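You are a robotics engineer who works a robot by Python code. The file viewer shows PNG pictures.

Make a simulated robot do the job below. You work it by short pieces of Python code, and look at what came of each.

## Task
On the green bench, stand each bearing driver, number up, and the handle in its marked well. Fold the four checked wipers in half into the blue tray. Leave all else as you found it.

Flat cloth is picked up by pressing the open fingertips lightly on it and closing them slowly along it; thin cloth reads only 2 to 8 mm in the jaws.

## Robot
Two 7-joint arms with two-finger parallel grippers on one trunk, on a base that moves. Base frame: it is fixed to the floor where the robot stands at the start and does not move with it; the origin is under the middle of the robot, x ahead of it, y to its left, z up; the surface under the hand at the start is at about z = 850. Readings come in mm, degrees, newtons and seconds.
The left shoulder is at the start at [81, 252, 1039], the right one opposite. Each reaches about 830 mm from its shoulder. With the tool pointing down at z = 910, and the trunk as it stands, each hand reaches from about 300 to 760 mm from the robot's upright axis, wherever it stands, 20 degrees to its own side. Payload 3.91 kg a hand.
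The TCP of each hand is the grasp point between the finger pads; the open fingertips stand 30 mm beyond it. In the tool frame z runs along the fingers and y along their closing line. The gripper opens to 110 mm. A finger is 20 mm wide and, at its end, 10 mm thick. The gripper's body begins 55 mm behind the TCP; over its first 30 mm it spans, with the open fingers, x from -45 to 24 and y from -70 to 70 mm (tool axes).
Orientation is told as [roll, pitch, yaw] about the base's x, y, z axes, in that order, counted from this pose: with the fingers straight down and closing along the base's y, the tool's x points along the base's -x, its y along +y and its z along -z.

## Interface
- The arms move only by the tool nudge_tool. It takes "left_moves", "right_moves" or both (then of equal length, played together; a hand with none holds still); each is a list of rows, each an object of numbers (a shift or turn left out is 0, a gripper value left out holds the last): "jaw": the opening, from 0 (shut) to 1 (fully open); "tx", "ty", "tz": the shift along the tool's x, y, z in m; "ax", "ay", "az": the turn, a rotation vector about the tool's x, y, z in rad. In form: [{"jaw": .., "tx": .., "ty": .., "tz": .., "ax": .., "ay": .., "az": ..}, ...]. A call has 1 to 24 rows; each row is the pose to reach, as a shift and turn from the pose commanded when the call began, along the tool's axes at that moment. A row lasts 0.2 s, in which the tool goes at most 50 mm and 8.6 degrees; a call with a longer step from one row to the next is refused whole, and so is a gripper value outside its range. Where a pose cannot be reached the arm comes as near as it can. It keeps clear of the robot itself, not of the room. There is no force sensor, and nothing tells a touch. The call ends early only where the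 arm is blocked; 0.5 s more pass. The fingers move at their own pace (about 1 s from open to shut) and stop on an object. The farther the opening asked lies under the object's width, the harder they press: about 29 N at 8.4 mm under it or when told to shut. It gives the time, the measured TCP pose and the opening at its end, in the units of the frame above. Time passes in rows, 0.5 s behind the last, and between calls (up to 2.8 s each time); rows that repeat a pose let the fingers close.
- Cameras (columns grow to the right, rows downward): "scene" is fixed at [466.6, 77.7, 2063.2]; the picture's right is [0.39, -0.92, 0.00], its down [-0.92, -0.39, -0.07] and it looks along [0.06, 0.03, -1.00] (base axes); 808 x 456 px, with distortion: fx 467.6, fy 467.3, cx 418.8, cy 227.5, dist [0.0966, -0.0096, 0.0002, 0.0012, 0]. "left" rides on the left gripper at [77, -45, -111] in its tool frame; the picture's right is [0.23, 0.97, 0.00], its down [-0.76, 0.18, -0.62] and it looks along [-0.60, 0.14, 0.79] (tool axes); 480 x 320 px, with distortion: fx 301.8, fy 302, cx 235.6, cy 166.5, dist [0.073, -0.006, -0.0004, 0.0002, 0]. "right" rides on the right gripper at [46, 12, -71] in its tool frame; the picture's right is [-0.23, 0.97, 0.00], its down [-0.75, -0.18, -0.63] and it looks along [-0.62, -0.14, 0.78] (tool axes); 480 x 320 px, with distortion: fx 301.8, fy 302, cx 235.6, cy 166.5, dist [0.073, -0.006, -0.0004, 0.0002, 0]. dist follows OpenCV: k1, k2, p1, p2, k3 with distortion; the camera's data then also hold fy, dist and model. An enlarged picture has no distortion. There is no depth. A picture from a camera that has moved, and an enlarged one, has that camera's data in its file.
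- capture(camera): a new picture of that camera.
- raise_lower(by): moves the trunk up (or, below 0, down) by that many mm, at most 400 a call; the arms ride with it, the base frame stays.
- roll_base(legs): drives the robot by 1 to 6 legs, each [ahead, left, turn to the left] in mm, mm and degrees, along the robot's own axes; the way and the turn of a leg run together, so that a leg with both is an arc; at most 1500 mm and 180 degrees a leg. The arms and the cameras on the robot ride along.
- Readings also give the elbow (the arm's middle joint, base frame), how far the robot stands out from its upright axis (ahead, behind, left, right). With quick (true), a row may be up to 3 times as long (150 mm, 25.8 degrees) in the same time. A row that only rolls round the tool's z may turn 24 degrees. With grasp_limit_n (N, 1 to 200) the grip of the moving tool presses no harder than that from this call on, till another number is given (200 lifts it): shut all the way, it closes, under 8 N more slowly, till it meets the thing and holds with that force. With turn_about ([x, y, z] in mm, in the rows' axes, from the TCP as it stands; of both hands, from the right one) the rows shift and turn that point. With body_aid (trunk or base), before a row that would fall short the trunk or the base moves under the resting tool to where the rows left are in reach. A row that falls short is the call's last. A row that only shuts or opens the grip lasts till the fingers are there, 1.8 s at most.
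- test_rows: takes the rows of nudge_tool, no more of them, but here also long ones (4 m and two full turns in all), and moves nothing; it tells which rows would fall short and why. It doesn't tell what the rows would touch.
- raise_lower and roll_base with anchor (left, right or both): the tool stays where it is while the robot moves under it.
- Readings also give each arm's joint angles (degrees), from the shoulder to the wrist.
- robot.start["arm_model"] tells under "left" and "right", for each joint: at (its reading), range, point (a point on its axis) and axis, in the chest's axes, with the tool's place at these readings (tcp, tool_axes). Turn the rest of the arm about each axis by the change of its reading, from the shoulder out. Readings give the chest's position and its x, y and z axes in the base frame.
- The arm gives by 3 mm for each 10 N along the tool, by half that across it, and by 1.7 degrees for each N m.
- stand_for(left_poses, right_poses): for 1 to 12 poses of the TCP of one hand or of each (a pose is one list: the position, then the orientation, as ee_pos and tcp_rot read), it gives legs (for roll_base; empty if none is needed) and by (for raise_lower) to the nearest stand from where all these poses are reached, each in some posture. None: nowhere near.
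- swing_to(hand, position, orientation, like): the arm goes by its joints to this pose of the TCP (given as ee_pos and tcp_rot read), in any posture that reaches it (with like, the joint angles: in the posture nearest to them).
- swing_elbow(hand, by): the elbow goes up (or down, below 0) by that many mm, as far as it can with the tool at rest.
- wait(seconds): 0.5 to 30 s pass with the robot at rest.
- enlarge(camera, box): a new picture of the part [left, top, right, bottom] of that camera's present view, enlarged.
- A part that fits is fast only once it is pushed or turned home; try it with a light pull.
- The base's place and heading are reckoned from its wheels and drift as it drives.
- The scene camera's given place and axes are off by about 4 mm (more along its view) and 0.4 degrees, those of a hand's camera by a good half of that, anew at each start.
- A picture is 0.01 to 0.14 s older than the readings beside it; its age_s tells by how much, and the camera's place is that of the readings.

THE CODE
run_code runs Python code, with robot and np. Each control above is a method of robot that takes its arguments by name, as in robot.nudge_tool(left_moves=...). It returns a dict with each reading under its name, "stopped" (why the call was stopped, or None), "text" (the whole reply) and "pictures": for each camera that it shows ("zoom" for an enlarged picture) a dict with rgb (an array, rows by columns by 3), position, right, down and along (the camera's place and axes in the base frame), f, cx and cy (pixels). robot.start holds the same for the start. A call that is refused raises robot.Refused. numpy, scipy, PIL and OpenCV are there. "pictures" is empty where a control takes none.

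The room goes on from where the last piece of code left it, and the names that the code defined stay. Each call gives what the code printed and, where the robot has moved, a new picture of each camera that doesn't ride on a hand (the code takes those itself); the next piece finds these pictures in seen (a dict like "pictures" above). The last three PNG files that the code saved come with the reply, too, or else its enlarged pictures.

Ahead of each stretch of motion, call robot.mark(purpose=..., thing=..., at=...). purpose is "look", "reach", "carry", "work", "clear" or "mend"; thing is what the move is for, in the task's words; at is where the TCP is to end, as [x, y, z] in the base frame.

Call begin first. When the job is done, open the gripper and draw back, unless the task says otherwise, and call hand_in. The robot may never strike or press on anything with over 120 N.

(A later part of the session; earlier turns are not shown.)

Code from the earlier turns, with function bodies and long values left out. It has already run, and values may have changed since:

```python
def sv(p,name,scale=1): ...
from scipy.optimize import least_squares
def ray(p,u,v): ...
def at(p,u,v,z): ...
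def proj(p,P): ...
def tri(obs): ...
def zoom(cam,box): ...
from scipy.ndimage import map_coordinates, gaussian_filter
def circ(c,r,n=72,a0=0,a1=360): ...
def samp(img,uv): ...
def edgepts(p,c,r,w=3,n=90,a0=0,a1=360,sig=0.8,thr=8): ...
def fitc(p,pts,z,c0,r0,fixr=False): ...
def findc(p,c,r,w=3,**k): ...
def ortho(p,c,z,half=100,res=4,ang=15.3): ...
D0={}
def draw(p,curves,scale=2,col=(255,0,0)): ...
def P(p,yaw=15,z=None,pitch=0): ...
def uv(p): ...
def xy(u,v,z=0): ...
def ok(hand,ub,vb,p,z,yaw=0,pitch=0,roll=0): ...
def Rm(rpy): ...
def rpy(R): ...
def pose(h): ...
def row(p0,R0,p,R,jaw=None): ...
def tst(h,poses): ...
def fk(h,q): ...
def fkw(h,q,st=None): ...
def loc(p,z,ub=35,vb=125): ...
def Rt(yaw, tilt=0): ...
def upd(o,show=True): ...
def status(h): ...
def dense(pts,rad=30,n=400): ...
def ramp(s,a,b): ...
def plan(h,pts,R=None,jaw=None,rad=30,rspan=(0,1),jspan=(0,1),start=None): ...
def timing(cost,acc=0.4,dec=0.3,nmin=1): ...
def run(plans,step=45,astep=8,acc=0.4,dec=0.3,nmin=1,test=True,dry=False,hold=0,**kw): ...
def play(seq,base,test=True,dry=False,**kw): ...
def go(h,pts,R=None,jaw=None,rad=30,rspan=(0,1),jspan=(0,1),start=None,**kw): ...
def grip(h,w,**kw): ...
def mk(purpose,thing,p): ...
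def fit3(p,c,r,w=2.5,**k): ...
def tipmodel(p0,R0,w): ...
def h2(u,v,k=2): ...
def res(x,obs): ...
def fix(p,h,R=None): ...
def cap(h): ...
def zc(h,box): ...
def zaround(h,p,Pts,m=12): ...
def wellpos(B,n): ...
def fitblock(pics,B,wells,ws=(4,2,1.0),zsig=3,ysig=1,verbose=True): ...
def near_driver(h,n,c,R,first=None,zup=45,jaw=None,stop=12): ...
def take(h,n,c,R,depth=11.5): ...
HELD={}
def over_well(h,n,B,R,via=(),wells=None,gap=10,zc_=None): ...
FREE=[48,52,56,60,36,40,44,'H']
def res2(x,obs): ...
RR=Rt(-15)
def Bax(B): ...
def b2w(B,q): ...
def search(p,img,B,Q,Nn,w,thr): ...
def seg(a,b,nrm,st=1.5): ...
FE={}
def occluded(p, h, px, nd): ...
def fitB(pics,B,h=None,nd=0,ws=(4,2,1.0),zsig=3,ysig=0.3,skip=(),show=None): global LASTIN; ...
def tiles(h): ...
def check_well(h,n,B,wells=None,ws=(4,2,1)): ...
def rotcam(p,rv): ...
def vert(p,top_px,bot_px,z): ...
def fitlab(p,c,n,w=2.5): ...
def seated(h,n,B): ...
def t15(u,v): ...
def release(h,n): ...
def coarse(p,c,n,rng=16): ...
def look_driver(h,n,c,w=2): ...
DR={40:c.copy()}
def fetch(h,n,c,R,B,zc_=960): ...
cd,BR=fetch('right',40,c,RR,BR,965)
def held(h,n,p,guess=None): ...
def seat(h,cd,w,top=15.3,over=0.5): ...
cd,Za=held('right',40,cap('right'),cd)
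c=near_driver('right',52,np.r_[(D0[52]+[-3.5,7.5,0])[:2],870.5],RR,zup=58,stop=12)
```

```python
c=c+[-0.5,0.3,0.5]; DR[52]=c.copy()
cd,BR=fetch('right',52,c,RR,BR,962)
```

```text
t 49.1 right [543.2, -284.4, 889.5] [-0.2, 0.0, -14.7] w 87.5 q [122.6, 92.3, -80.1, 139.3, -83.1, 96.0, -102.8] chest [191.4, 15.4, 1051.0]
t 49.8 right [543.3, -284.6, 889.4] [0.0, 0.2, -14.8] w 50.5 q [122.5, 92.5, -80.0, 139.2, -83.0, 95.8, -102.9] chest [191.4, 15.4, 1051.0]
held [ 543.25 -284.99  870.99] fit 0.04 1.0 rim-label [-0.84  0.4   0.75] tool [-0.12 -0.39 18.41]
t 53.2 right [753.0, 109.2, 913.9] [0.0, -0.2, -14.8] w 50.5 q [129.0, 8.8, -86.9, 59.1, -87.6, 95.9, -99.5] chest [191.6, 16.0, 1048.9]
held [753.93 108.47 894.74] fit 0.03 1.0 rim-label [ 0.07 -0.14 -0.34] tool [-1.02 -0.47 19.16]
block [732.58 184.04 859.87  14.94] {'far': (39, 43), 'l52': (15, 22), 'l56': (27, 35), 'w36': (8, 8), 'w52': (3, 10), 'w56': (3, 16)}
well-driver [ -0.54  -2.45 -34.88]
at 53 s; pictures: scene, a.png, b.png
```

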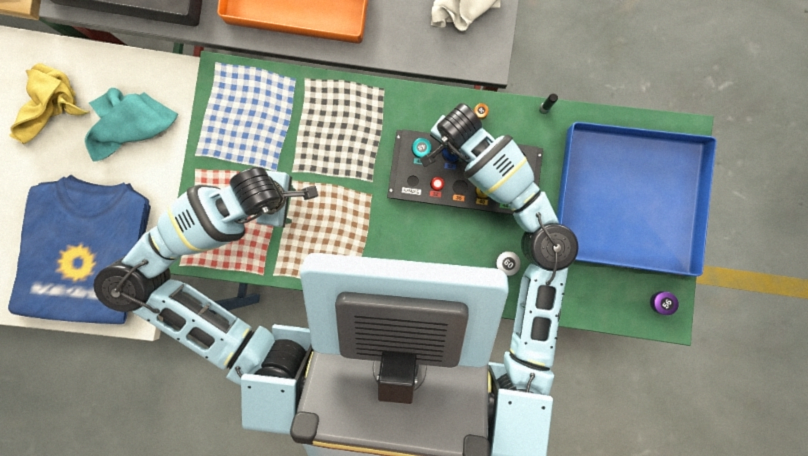

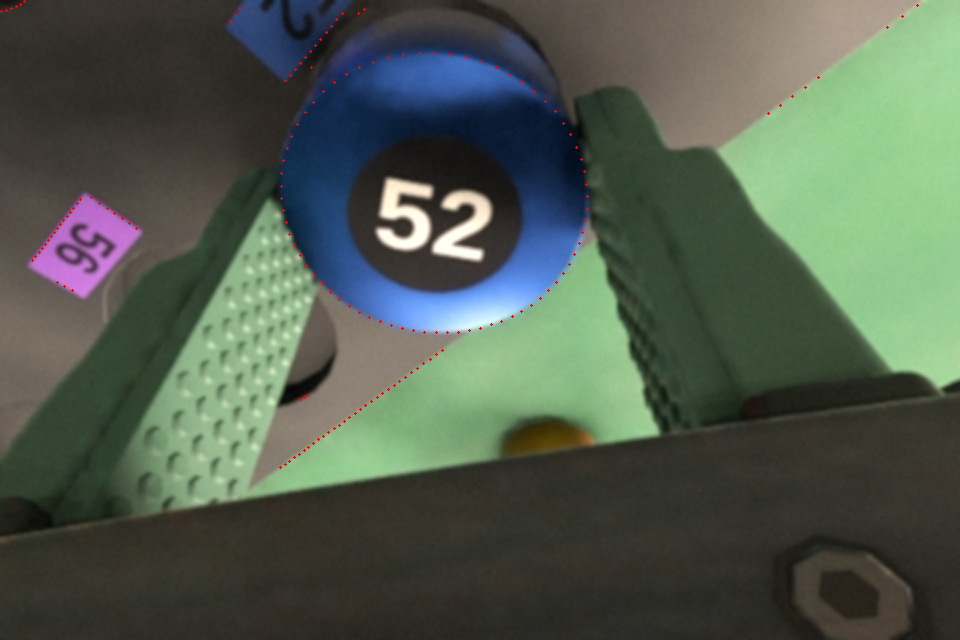

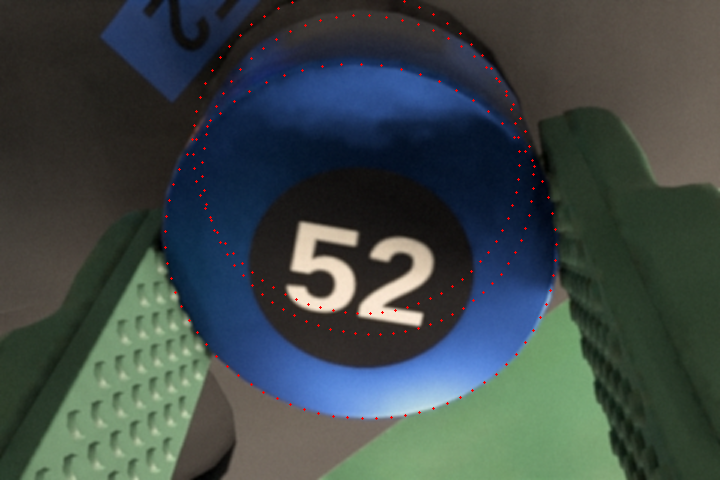

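```python
def fitB(pics,B,h=None,nd=0,ws=(4,2,1.0),zsig=3,ysig=0.3,skip=(),verbose=True):
    # all edge candidates are kept; the best of many starts wins
    B=np.array(B,float); B0=B.copy()
    keys=[k for k in FE if k not in skip and not(k[0]=='w' and k[1:] not in [str(x) for x in FREE])]
    Q=np.vstack([FE[k][0] for k in keys]);Nn=np.vstack([FE[k][1] for k in keys]);K=np.concatenate([[k]*len(FE[k][0]) for k in keys])
    w=ws[0]+2; ts=np.linspace(-w,w,int(w*16)+1); O=[];Dr=[];I=[];G=[];WT=[]; gid=0
    for p in pics:
        img=gaussian_filter(p['rgb'].astype(float),(0.8,0.8,0))
        Pw=b2w(B,(Q[:,None,:]+ts[None,:,None]*Nn[:,None,:]).reshape(-1,2)); rel=Pw-p['position']
        cs=((rel@p['along'])/np.linalg.norm(rel,axis=1)).reshape(len(Q),-1); px=proj(p,Pw).reshape(len(Q),-1,2)
        ins=(cs>0.55)&(px.min(2)>2)&(px[...,0]<img.shape[1]-3)&(px[...,1]<img.shape[0]-3)
        for i in np.where(ins.mean(1)>0.5)[0]:
            v=np.log(samp(img,px[i])+25); g=gaussian_filter(np.linalg.norm(np.gradient(v,axis=0),axis=1)/np.linalg.norm(px[i,1]-px[i,0]),1.2)*ins[i]
            ks=[k for k in range(2,len(ts)-2) if g[k]>g[k-1] and g[k]>=g[k+1] and g[k]>max(0.022,0.3*g.max()) and ins[i,k-2] and ins[i,k+2]]
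            gid+=1
            for k in ks:
                if h and occluded(p,h,px[i,k],nd): continue
                o,d=ray(p,*px[i,k]);O.append(o);Dr.append(d);I.append(i);G.append(gid)
    O=np.array(O);Dr=np.array(Dr);I=np.array(I);G=np.array(G)
    def rs(x):
        X=O+Dr*((x[2]-O[:,2])/Dr[:,2])[:,None]-x[:3]; u,v=Bax(x); return ((np.stack([X@u,X@v],1)-Q[I])*Nn[I]).sum(1)
    pri=lambda x:np.array([(x[2]-B0[2])/zsig*0.5,(x[3]-B0[3])/ysig*0.5])
    best=[]
    for dx in (-3,0,3):
      for dy in (-3,0,3):
        for dz in (-2,0,2):
            x=B0+[dx,dy,dz,0]
            for sc in (0.8,0.35,0.25): x=least_squares(lambda x:np.r_[rs(x),pri(x)],x,loss='arctan',f_scale=sc).x
            r_=rs(x); best.append((np.exp(-(r_/0.35)**2).sum()-(pri(x)**2).sum()*4,x))
    best.sort(key=lambda t:-t[0]); B=best[0][1]; inl=abs(rs(B))<0.4
    alt=[b for b in best if np.linalg.norm((b[1]-B)[:2])>1]
    if verbose: print('block',B,'score',round(best[0][0]),'next',[(round(a[0]),a[1]-B) for a in alt[:1]],{str(k):(int(inl[K[I]==k].sum()),len(set(G[K[I]==k]))) for k in sorted(set(K[I]))})
    global LASTIN; LASTIN=b2w(B,Q[I[inl]])
    return B
def show_tiles(T,B,name='a.png',extra=()):
    im=[draw(t,[b2w(B,FE[k][0]) for k in FE if np.min((b2w(B,FE[k][0])-t['position'])@t['along'])>60]+list(extra),1.4) for t in T]
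    sv(np.vstack([np.hstack(im[:2]),np.hstack(im[2:])]),name)
T=tiles('right'); B0_=np.array([731.7,186.7,860.8,15.15])
BR=fitB(T,B0_,'right',52); print(wellpos(BR,52)-cd)
show_tiles(T,BR)
```

```text
block [732.65 185.46 859.75  14.79] score 104 next [(68, array([-4.43,  2.54,  5.23,  0.19]))] {'far': (40, 44), 'l52': (14, 21), 'l56': (16, 44), 'w36': (4, 7), 'w52': (19, 22), 'w56': (25, 33)}
[ -0.68  -1.08 -34.99]
at 53 s; pictures: a.png
```

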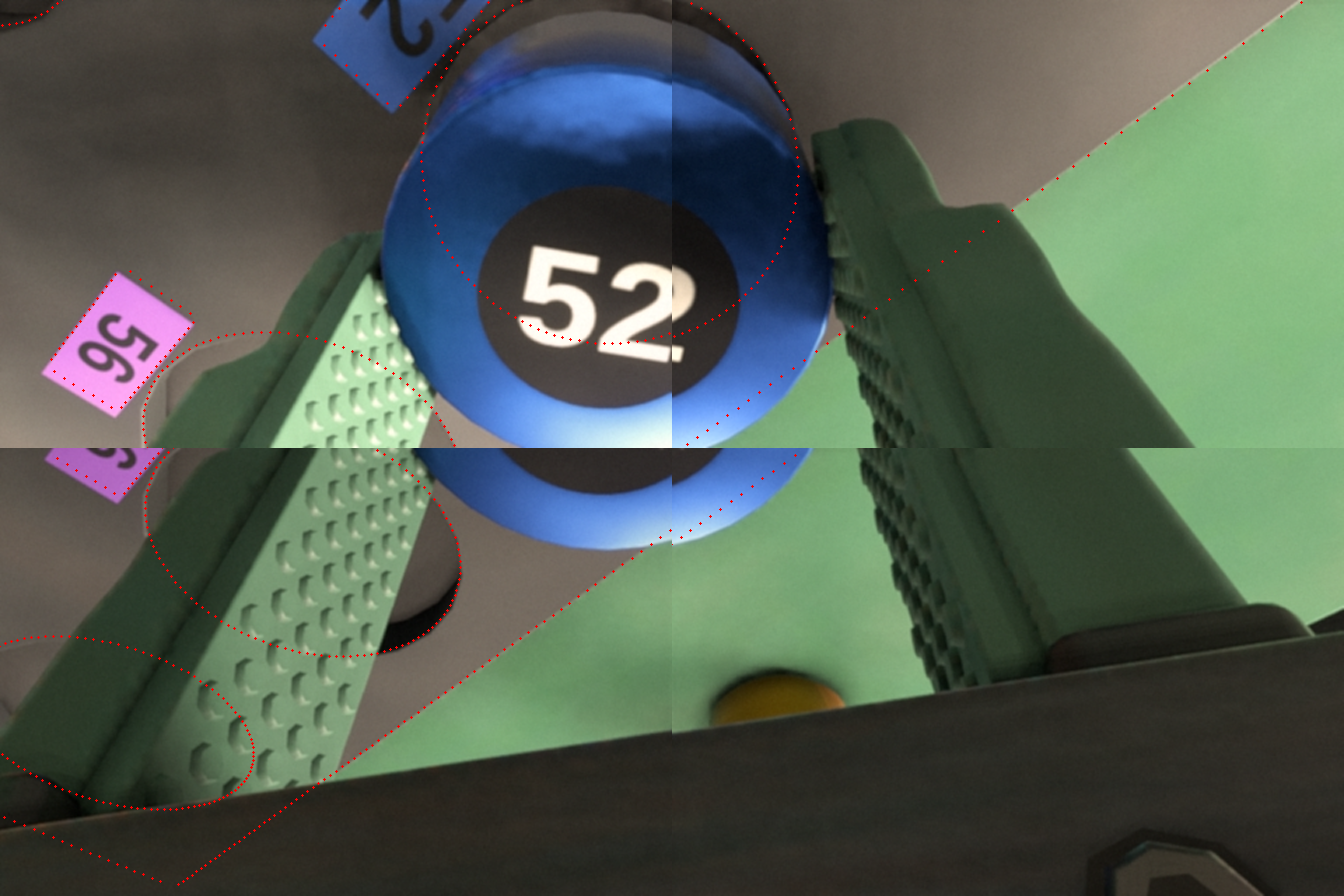

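```python
import inspect
def fitB(pics,B,h=None,nd=0,ws=(4,2,1.0),zsig=3,ysig=0.3,skip=(),verbose=True,lab=1.0):
    B=np.array(B,float); B0=B.copy()
    keys=[k for k in FE if k not in skip and not(k[0]=='w' and k[1:] not in [str(x) for x in FREE])]
    Q=np.vstack([FE[k][0] for k in keys]);Nn=np.vstack([FE[k][1] for k in keys]);K=np.concatenate([[k]*len(FE[k][0]) for k in keys])
    DZ=np.array([lab if k[0]=='l' else 0 for k in K]); Q=Q-DZ[:,None]*np.array([0.07,0.22])
    w=ws[0]+2; ts=np.linspace(-w,w,int(w*16)+1); O=[];Dr=[];I=[];G=[]; gid=0
    for p in pics:
        img=gaussian_filter(p['rgb'].astype(float),(0.8,0.8,0))
        Pw=b2w(B,(Q[:,None,:]+ts[None,:,None]*Nn[:,None,:]).reshape(-1,2)); rel=Pw-p['position']
        cs=((rel@p['along'])/np.linalg.norm(rel,axis=1)).reshape(len(Q),-1); px=proj(p,Pw).reshape(len(Q),-1,2)
        ins=(cs>0.55)&(px.min(2)>2)&(px[...,0]<img.shape[1]-3)&(px[...,1]<img.shape[0]-3)
        for i in np.where(ins.mean(1)>0.5)[0]:
            v=np.log(samp(img,px[i])+25); g=gaussian_filter(np.linalg.norm(np.gradient(v,axis=0),axis=1)/np.linalg.norm(px[i,1]-px[i,0]),1.2)*ins[i]
            ks=[k for k in range(2,len(ts)-2) if g[k]>g[k-1] and g[k]>=g[k+1] and g[k]>max(0.022,0.3*g.max()) and ins[i,k-2] and ins[i,k+2]]
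            gid+=1
            for k in ks:
                if h and occluded(p,h,px[i,k],nd): continue
                o,d=ray(p,*px[i,k]);O.append(o);Dr.append(d);I.append(i);G.append(gid)
    O=np.array(O);Dr=np.array(Dr);I=np.array(I);G=np.array(G)
    def rs(x):
        X=O+Dr*((x[2]+DZ[I]-O[:,2])/Dr[:,2])[:,None]-x[:3]; u,v=Bax(x); return ((np.stack([X@u,X@v],1)-Q[I])*Nn[I]).sum(1)
    pri=lambda x:np.array([(x[2]-B0[2])/zsig*0.5,(x[3]-B0[3])/ysig*0.5])
    best=[]
    for dx in (-3,0,3):
      for dy in (-3,0,3):
        for dz in (-2,0,2):
            x=B0+[dx,dy,dz,0]
            for sc in (0.8,0.35,0.25): x=least_squares(lambda x:np.r_[rs(x),pri(x)],x,loss='arctan',f_scale=sc).x
            r_=rs(x); best.append((np.exp(-(r_/0.35)**2).sum()-(pri(x)**2).sum()*4,x))
    best.sort(key=lambda t:-t[0]); B=best[0][1]; inl=abs(rs(B))<0.4
    alt=[b for b in best if np.linalg.norm((b[1]-B)[:2])>1]
    if verbose: print('block',B,'score',round(best[0][0]),'next',[(round(a[0]),a[1]-B) for a in alt[:1]],{str(k):(int(inl[K[I]==k].sum()),len(set(G[K[I]==k]))) for k in sorted(set(K[I]))})
    global LASTIN; LASTIN=b2w(B,Q[I[inl]])
    return B
for lab in (0.5,1.0,1.5):
    Bx=fitB(T,B0_,'right',52,lab=lab); print(lab,wellpos(Bx,52)-cd)
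BR=fitB(T,B0_,'right',52)
e=seat('right',cd,wellpos(BR,52))
d=seated('right',52,BR)
```

```text
block [732.42 185.2  859.47  14.94] score 108 next [(68, array([-4.26,  3.24,  5.42,  0.03]))] {'far': (44, 44), 'l52': (14, 21), 'l56': (16, 45), 'w36': (8, 7), 'w52': (17, 22), 'w56': (25, 33)}
0.5 [ -0.69  -1.29 -35.28]
block [732.6  184.97 859.28  14.95] score 116 next [(71, array([-4.41,  3.75,  5.41,  0.04]))] {'far': (44, 44), 'l52': (21, 21), 'l56': (18, 45), 'w36': (7, 7), 'w52': (18, 22), 'w56': (26, 33)}
1.0 [ -0.51  -1.52 -35.46]
block [733.01 185.01 859.31  14.81] score 120 next [(73, array([  8.  , -31.07,  -0.26,   0.13]))] {'far': (40, 44), 'l52': (20, 20), 'l56': (25, 44), 'w36': (7, 7), 'w52': (13, 22), 'w56': (26, 33)}
1.5 [ -0.28  -1.52 -35.44]
block [732.6  184.97 859.28  14.95] score 116 next [(71, array([-4.41,  3.75,  5.41,  0.04]))] {'far': (44, 44), 'l52': (21, 21), 'l56': (18, 45), 'w36': (7, 7), 'w52': (18, 22), 'w56': (26, 33)}
t 54.4 right [752.3, 107.5, 895.2] [0.1, -0.2, -14.8] w 50.5 q [127.4, 9.5, -87.6, 60.5, -88.5, 94.4, -98.9] chest [191.5, 15.9, 1048.9]
delta [ -0.51  -1.52 -20.66] err [-0.19 -0.18  1.96]
held [752.57 107.04 876.73] fit 0.04 1.0 rim-label [-0.76  0.42  0.77] tool [-0.32 -0.41 18.47]
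block [732.46 185.11 859.84  14.97] score 121 next [(86, array([ 2.84, -2.61, -3.03,  0.  ]))] {'far': (58, 61), 'l52': (28, 28), 'l56': (21, 33), 'w56': (28, 28)}
seated offset [-0.74 -0.07 16.9 ]
at 54 s; pictures: scene, c.png
```

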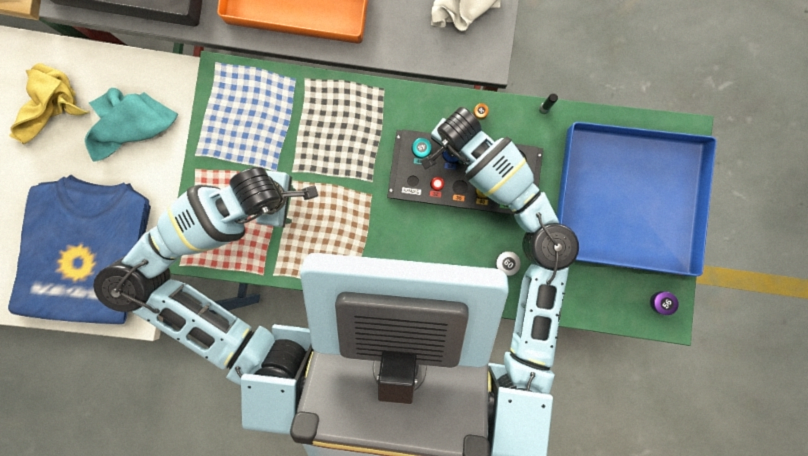

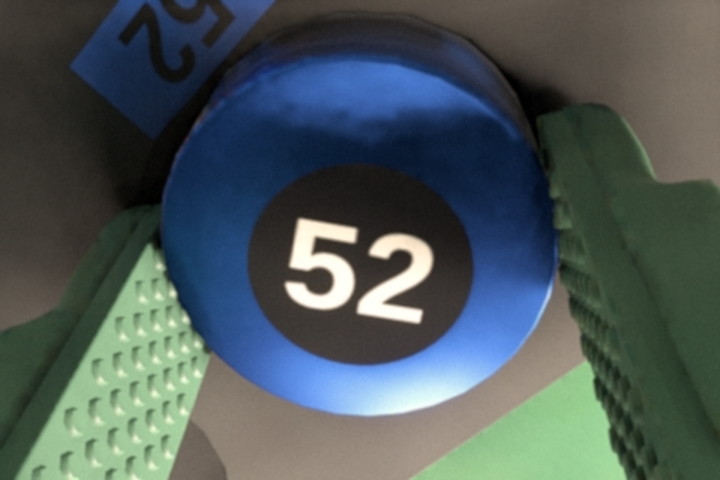

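```python
FREE.remove(52); release('right',52)
c=near_driver('right',56,np.r_[(D0[56]+[-4.5,11.5,0])[:2],870.5],RR,zup=66,stop=12,jaw=88)
```

```text
t 55.0 right [752.4, 107.2, 894.0] [0.0, -0.1, -14.8] w 59.4 q [127.3, 9.5, -87.6, 60.5, -88.5, 94.3, -99.0] chest [191.6, 15.9, 1048.9]
t 59.2 right [599.9, -511.9, 910.7] [0.2, -0.1, -15.3] w 87.5 q [132.0, 105.5, -85.5, 104.4, -88.9, 102.6, -150.6] chest [191.3, 15.6, 1049.9]
driver 56 [ 602.11 -513.24  869.95] fit 0.05 1.0 rim-label [-0.88  0.44  1.09] moved [-0.14 -0.69 -0.55] in tool [-2.41 -0.85 40.75]
at 59 s; pictures: scene, a.png
```

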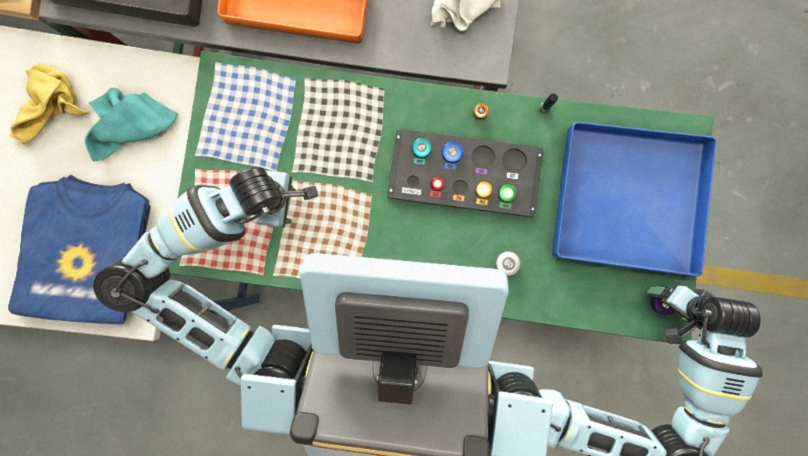

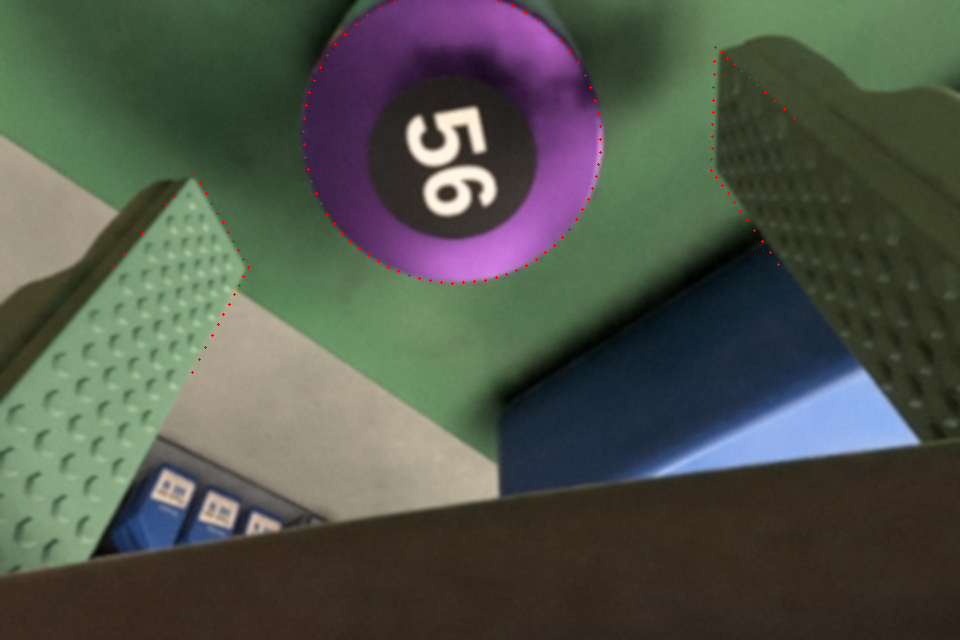

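```python
c=c+[-0.5,0.3,0.5]; DR[56]=c.copy(); PR56=cap('right')
BR=np.array([732.2,185.8,860.2,15.05])
cd,BR=fetch('right',56,c,RR,BR,972)
show_tiles(tiles('right'),BR,'a.png',[circ(cd,28),circ(cd-[0,0,24],28)])
```

```text
t 60.5 right [600.9, -512.6, 888.6] [0.2, -0.1, -14.9] w 87.5 q [130.1, 106.1, -87.9, 104.8, -89.5, 98.3, -151.3] chest [191.3, 15.6, 1049.9]
t 61.2 right [601.4, -512.5, 889.1] [0.1, -0.1, -14.9] w 54.8 q [130.0, 106.0, -87.7, 104.7, -89.5, 98.4, -151.3] chest [191.3, 15.6, 1049.9]
held [ 601.65 -512.81  870.76] fit 0.05 1.0 rim-label [-0.84  0.39  0.75] tool [-0.29 -0.27 18.34]
t 65.1 right [774.7, 30.3, 910.6] [-0.2, -0.1, -14.9] w 54.8 q [128.0, 20.6, -86.3, 67.7, -88.3, 96.6, -102.6] chest [191.5, 15.7, 1049.9]
held [775.34  29.65 891.7 ] fit 0.05 1.0 rim-label [ 0.09 -0.16 -0.56] tool [-0.76 -0.4  18.9 ]
block [732.46 186.09 858.52  14.81] score 110 next [(2, array([ -0.32,  -5.93, -14.68,   0.6 ]))] {'far': (46, 46), 'l56': (16, 16), 'l60': (25, 41), 'w56': (8, 18), 'w60': (26, 33)}
well-driver [ -1.59   0.31 -33.18]
at 65 s; pictures: scene, b.png, a.png
```

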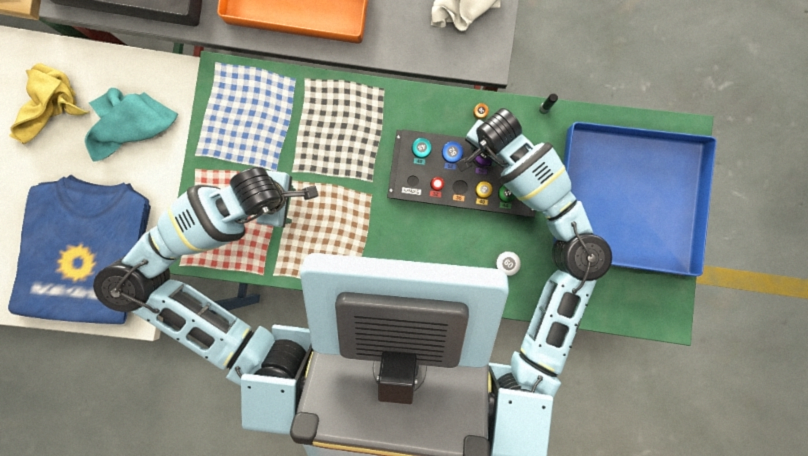

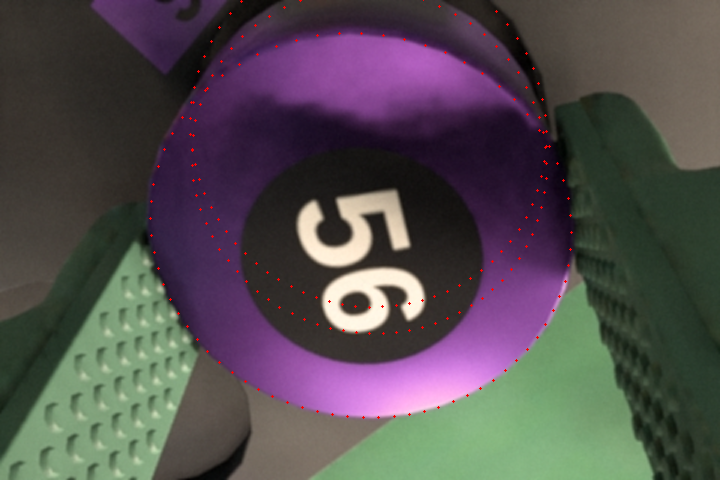

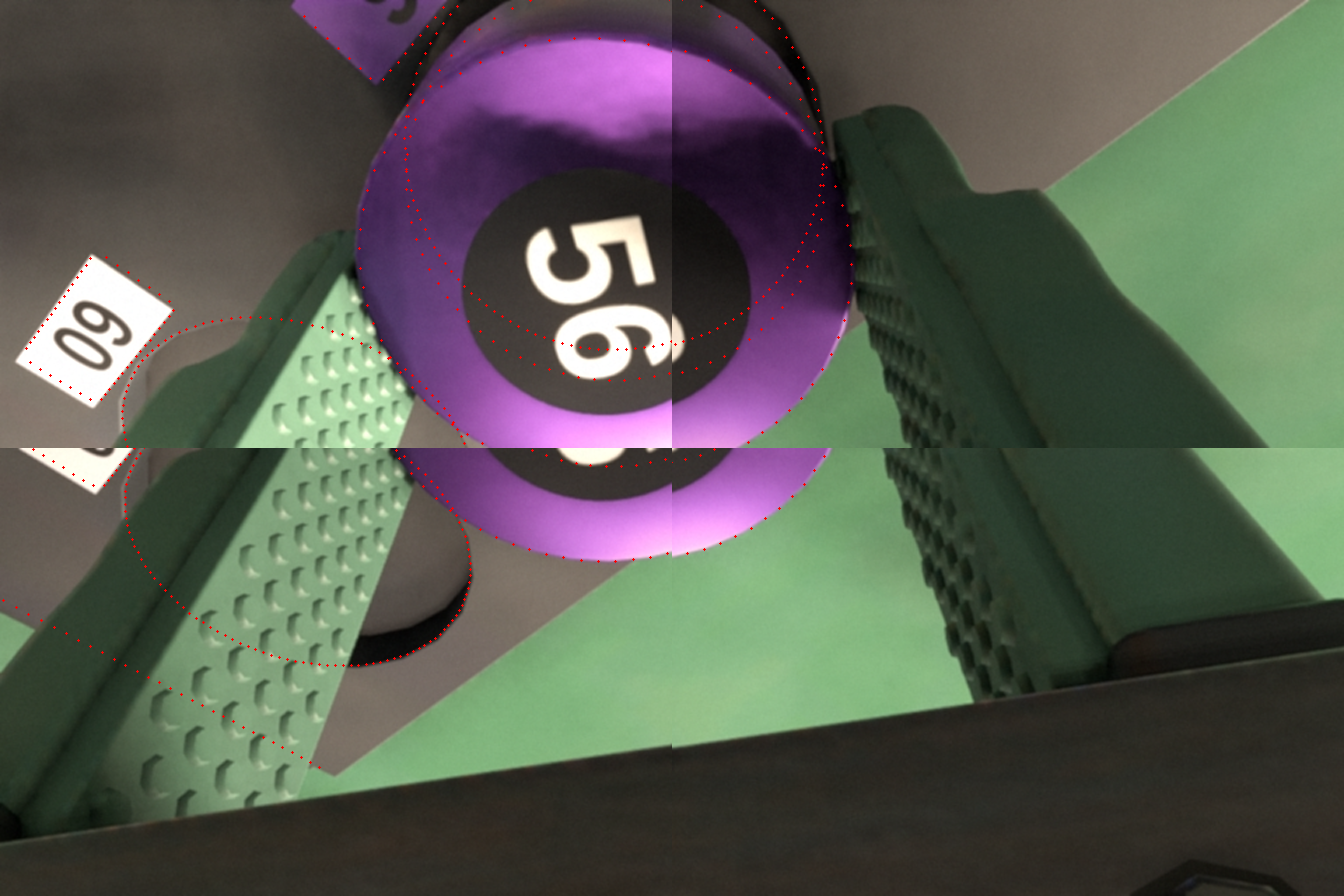

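```python
w=cd+[-1.5,0.1,0]; w[2]=860.5
e=seat('right',cd,w)
d=seated('right',56,BR)
```

```text
t 66.3 right [773.3, 30.1, 895.1] [-0.2, -0.1, -14.9] w 54.8 q [126.6, 21.1, -86.7, 68.8, -89.1, 95.2, -102.1] chest [191.4, 15.6, 1049.9]
delta [ -1.5   0.1 -16.4] err [ 0.1 -0.3  0.9]
held [773.9   29.39 876.09] fit 0.04 1.0 rim-label [-0.13 -0.04 -0.21] tool [-0.73 -0.47 19.02]
block [732.1  185.87 859.4   14.99] score 119 next [] {'far': (64, 65), 'l56': (22, 22), 'l60': (14, 20), 'w60': (35, 35)}
seated offset [ 0.01 -0.49 16.69]
at 66 s; pictures: scene, c.png
```

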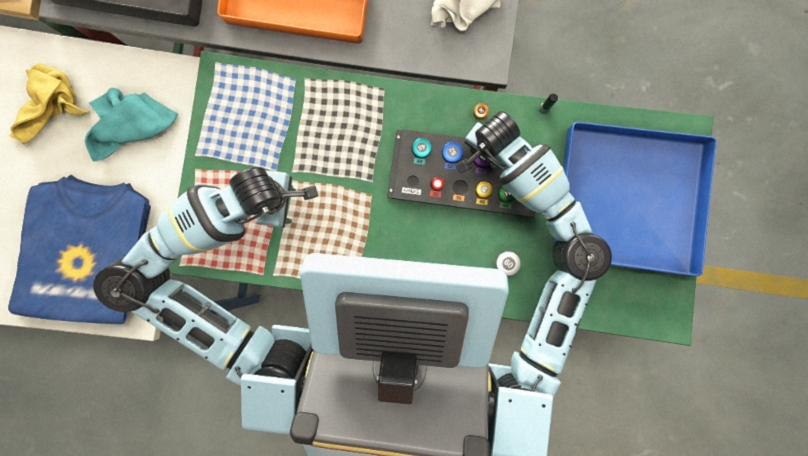

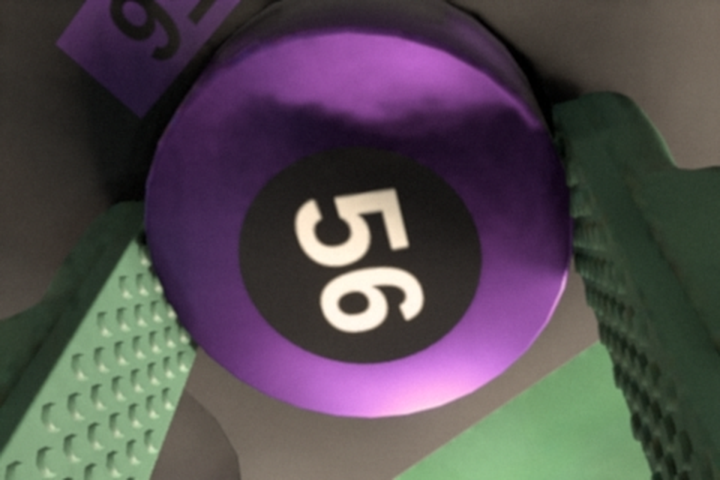

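```python
FREE.remove(56); release('right',56)
c=near_driver('right',60,np.r_[(D0[60]+[-3,5,0])[:2],870.5],RR,zup=48,stop=12,jaw=94)
```

```text
t 66.9 right [773.4, 30.1, 894.1] [-0.1, -0.1, -15.0] w 63.7 q [126.5, 21.2, -86.7, 68.8, -89.2, 95.1, -102.1] chest [191.4, 15.6, 1049.9]
t 69.3 right [543.5, -129.7, 913.2] [0.2, 0.3, -14.8] w 94.1 q [127.9, 59.7, -80.6, 136.6, -78.6, 97.1, -72.2] chest [191.4, 15.7, 1049.6]
driver 60 [ 544.33 -130.15  869.37] fit 0.03 1.0 rim-label [-0.82  0.51  1.13] moved [ 0.19 -0.57 -1.13] in tool [-1.15 -0.38 43.82]
at 69 s; pictures: scene, a.png
```

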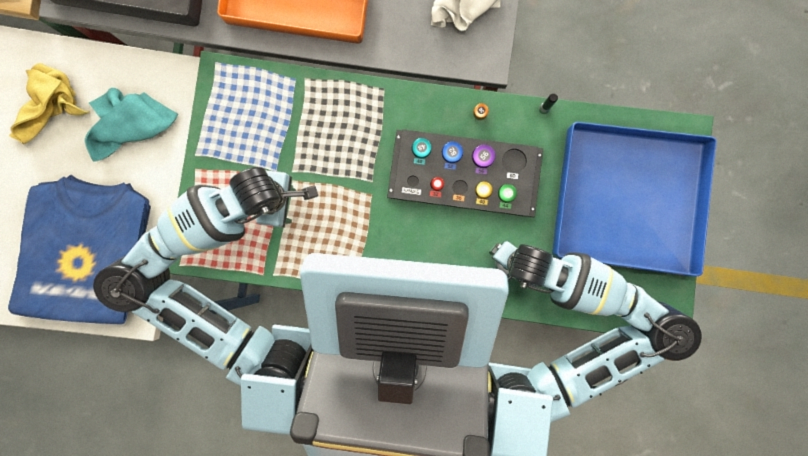

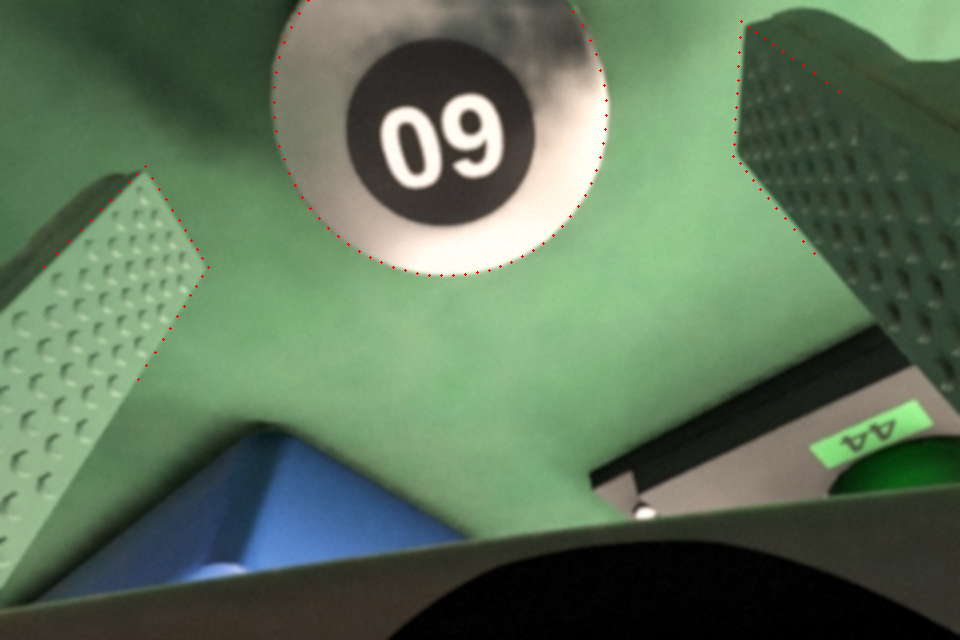

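```python
c=c+[-0.5,0.3,0.8]
BR=np.array([732.2,185.9,860.0,14.97])
cd,BR=fetch('right',60,c,RR,BR,950)
def show_tiles(T,B,name='a.png',extra=()):
    im=[]
    for t in T:
        Pw=np.vstack([b2w(B,FE[k][0])+[0,0,1.0*(k[0]=='l')] for k in FE]); rel=Pw-t['position']
        im.append(draw(t,[Pw[(rel@t['along'])/np.linalg.norm(rel,axis=1)>0.5]]+list(extra),1.4))
    sv(np.vstack([np.hstack(im[:2]),np.hstack(im[2:])]),name)
show_tiles(tiles('right'),BR,'a.png',[circ(cd,30)])
```

```text
t 70.4 right [543.7, -130.0, 888.7] [-0.2, 0.0, -15.3] w 94.1 q [124.8, 59.8, -82.4, 137.5, -83.1, 95.6, -71.5] chest [191.4, 15.7, 1049.6]
t 71.2 right [543.6, -129.9, 888.8] [-0.2, 0.0, -15.3] w 58.7 q [124.8, 59.8, -82.3, 137.5, -83.1, 95.6, -71.5] chest [191.4, 15.7, 1049.6]
held [ 543.74 -130.13  870.89] fit 0.05 1.0 rim-label [-0.9   0.62  0.93] tool [-0.19 -0.13 17.91]
t 73.6 right [795.2, -47.3, 912.6] [0.0, -0.1, -14.8] w 58.7 q [126.5, 30.6, -83.5, 71.7, -90.2, 98.3, -108.9] chest [191.2, 15.6, 1050.8]
held [795.71 -47.86 894.22] fit 0.05 1.0 rim-label [-0.87  0.54  1.  ] tool [-0.61 -0.41 18.38]
block [730.63 186.68 860.64  15.27] score 35 next [(24, array([  4.88, -10.41,  -1.08,  -0.48]))] {'far': (10, 12), 'l60': (7, 13), 'right': (14, 16), 'w60': (7, 13)}
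well-driver [ -1.25   0.8  -33.58]
at 74 s; pictures: scene, b.png, a.png
```

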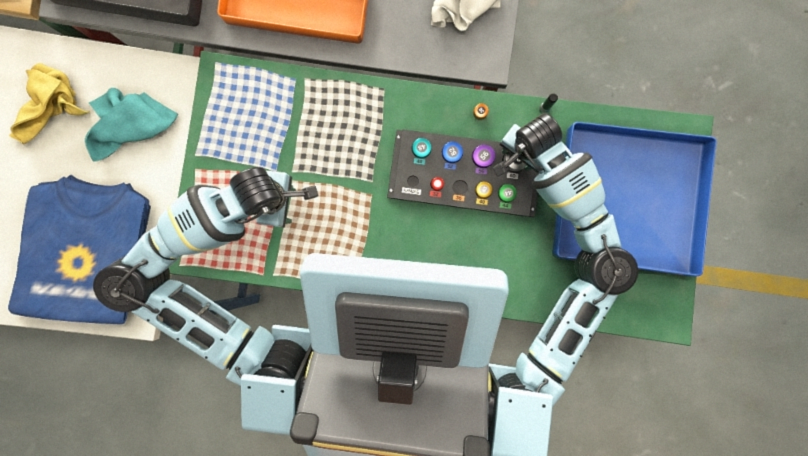

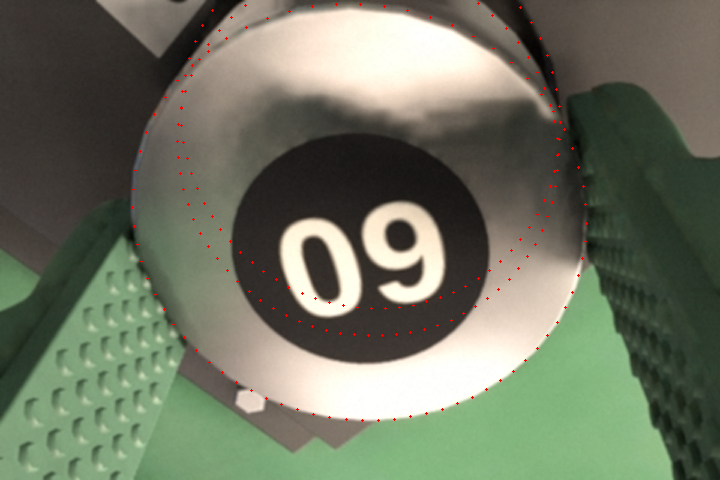

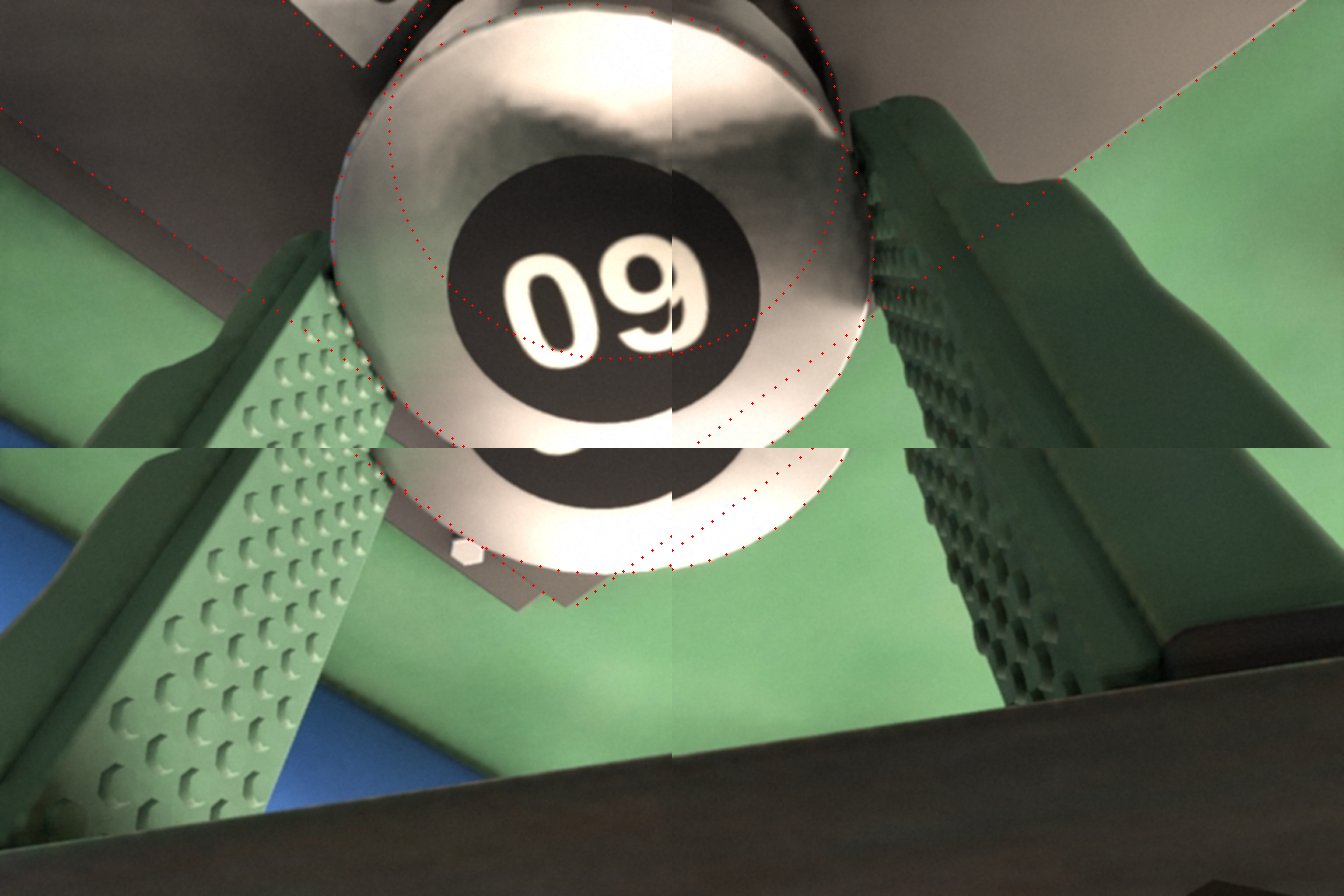

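```python
w=np.array([794.5,-47.55,860.9])
e=seat('right',cd,w)
d=seated('right',60,BR)
Zh=zoom('scene',[525,85,575,120])
Zh_=Zh; sv(Zh,'a.png',1.3)
```

```text
t 74.6 right [794.0, -46.6, 894.7] [0.0, -0.1, -14.8] w 58.7 q [124.9, 31.0, -84.0, 72.6, -91.0, 96.7, -108.4] chest [191.2, 15.6, 1050.8]
delta [ -1.21   0.31 -18.52] err [0.01 0.39 0.62]
held [794.33 -46.94 876.77] fit 0.05 1.0 rim-label [-1.    0.65  1.19] tool [-0.37 -0.24 17.93]
block [731.54 186.01 858.96  15.06] score 54 next [(50, array([-2.72,  1.9 ,  3.06,  0.  ]))] {'far': (31, 31), 'l60': (13, 20), 'right': (18, 19)}
seated offset [-0.19  1.02 17.81]
at 75 s; pictures: scene, c.png, a.png
```

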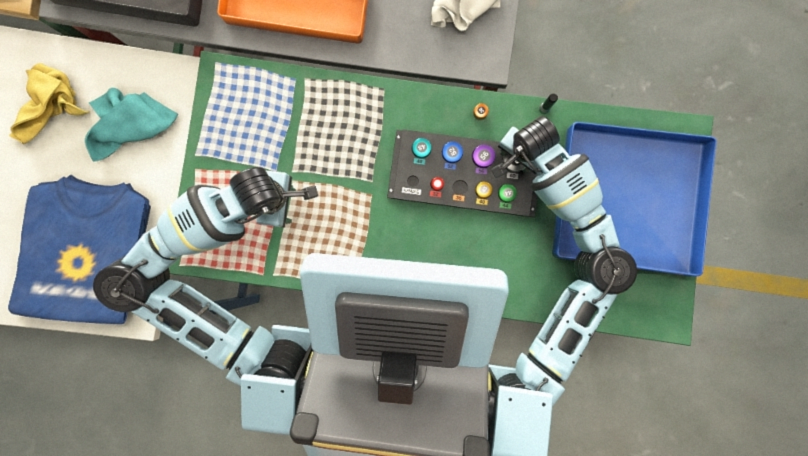

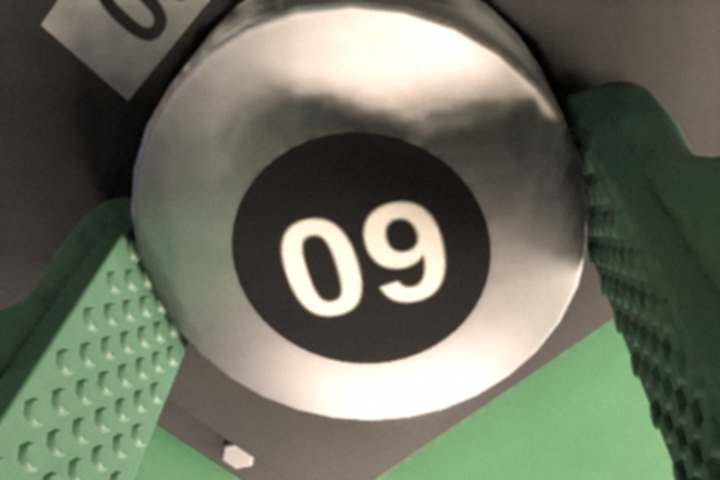

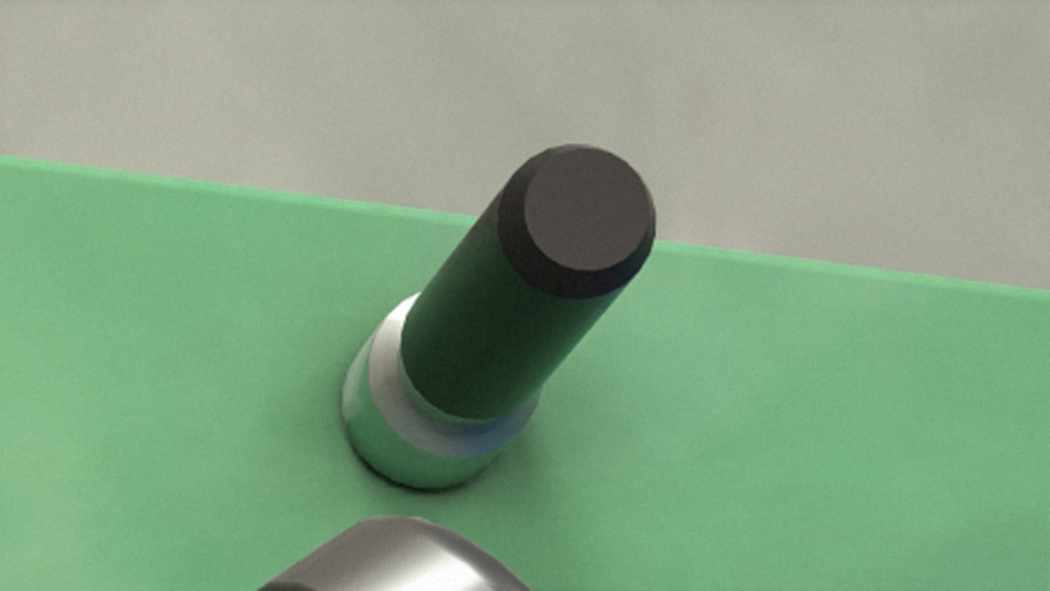

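```python
FREE.remove(60)
hb=at(Zh,*h2(428,405,1.3),846); 
c_,r_,e,fr,_=findc(Zh,hb,13.4,1.5,a0=100,a1=260,thr=1); print('base',c_,2*r_,e,fr); hb=c_
o,d=ray(Zh,*h2(589,207,1.3)); t_=((hb-o)[:2]@d[:2])/(d[:2]@d[:2]); ht=o+d*t_; print('top',ht,ht[2]-846)
c_,r_,e,fr,_=findc(Zh,ht,9.3,1,thr=0.7); print('top face',c_,2*r_,e,fr)
sv(draw(Zh,[circ(hb,13.4),circ(hb+[0,0,18],13.4),circ(ht,9.3),circ(ht-[0,0,6],11.7),circ(hb+[0,0,24],11.2)],1.3),'a.png')
R36=Rt(5,18); p36=np.r_[(D0[36]+[-4,2,0])[:2],870.5]; w36=wellpos(BR,36)
f_=lambda c,R,dz:(np.array(c)+[0,0,dz]-30*R[:,2],R)
print(tst('right',[(pose('right')[0]+[0,0,50],RR),f_(p36,R36,45),f_(p36,R36,12),f_(p36,R36,-11),f_(p36,R36,50),f_(w36,R36,50),f_(w36,R36,4)]))
for yaw,tilt in ((-5,25),(-5,30),(0,30),(-10,30)):
    RH=Rt(yaw,tilt); wH=wellpos(BR,'H')
    print(yaw,tilt,tst('right',[f_(w36,R36,70),f_(np.r_[ht[:2],960],RH,20),f_(np.r_[ht[:2],960],RH,-35),f_(np.r_[ht[:2],960],RH,30),f_(wH,RH,130),f_(wH,RH,65)])[:200])
```

```text
base [957.59 -71.1  846.  ] 26.725012259858005 0.11126157487914856 0.9666666666666667
top [957.82 -70.33 937.28] 91.27896342875283
top face [957.43 -70.14 937.28] 18.146953142236367 0.03614457812334315 1.0
every row is in reach
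-5 25 every row is in reach
-5 30 every row is in reach
0 30 every row is in reach
-10 30 every row is in reach
at 75 s; pictures: scene, a.png
```

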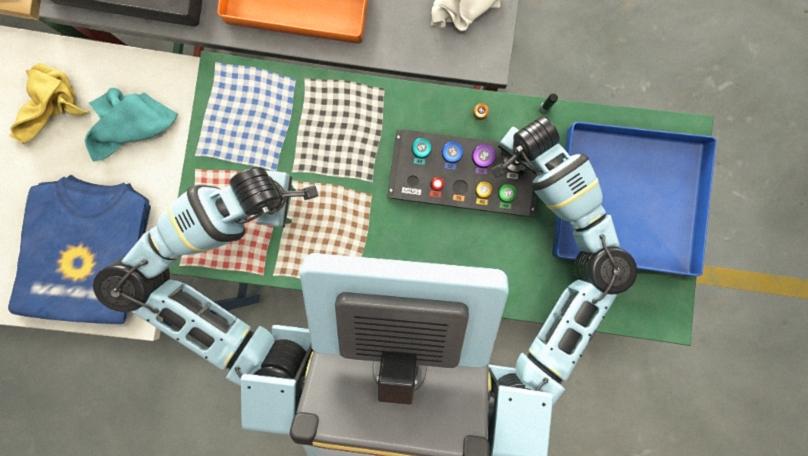

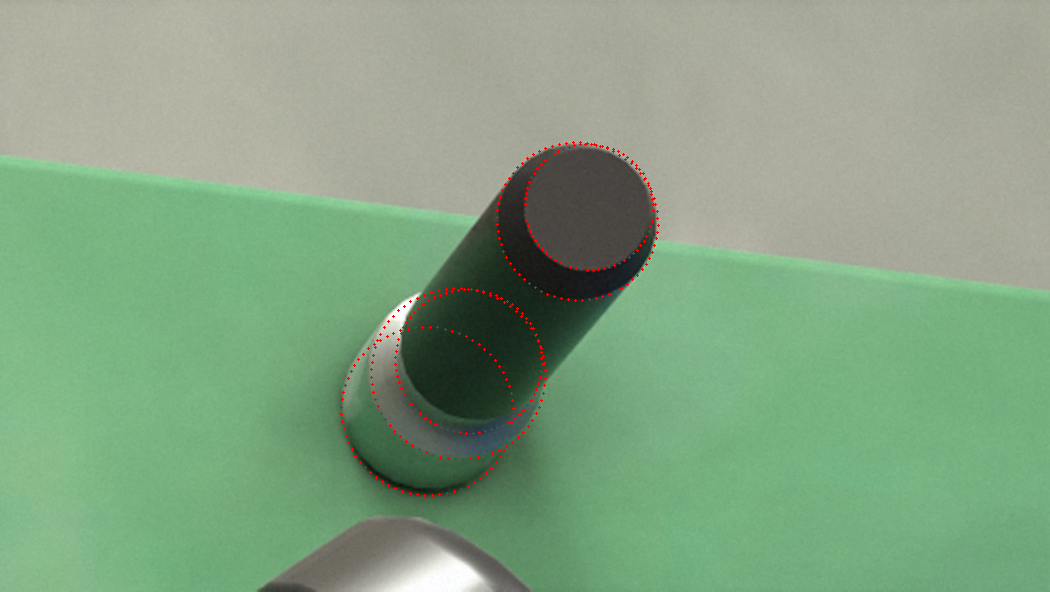

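```python
release('right',60)
c=near_driver('right',36,p36,R36,zup=48,stop=15,jaw=72)
```

```text
t 75.2 right [793.9, -46.6, 893.9] [-0.1, -0.1, -14.8] w 67.7 q [124.8, 30.9, -84.0, 72.6, -91.1, 96.7, -108.4] chest [191.1, 15.6, 1050.8]
t 77.3 right [871.6, 79.8, 914.3] [-0.1, -17.8, 4.8] w 72.9 q [128.5, 6.2, -88.3, 41.5, -101.3, 82.7, -133.9] chest [191.5, 15.7, 1048.9]
driver 36 [882.2   80.59 866.77] fit 0.03 1.0 rim-label [ 0.12  0.1  -0.33] moved [ 0.93 -0.69 -3.73] in tool [ 4.41 -0.01 48.5 ]
at 77 s; pictures: scene, a.png
```

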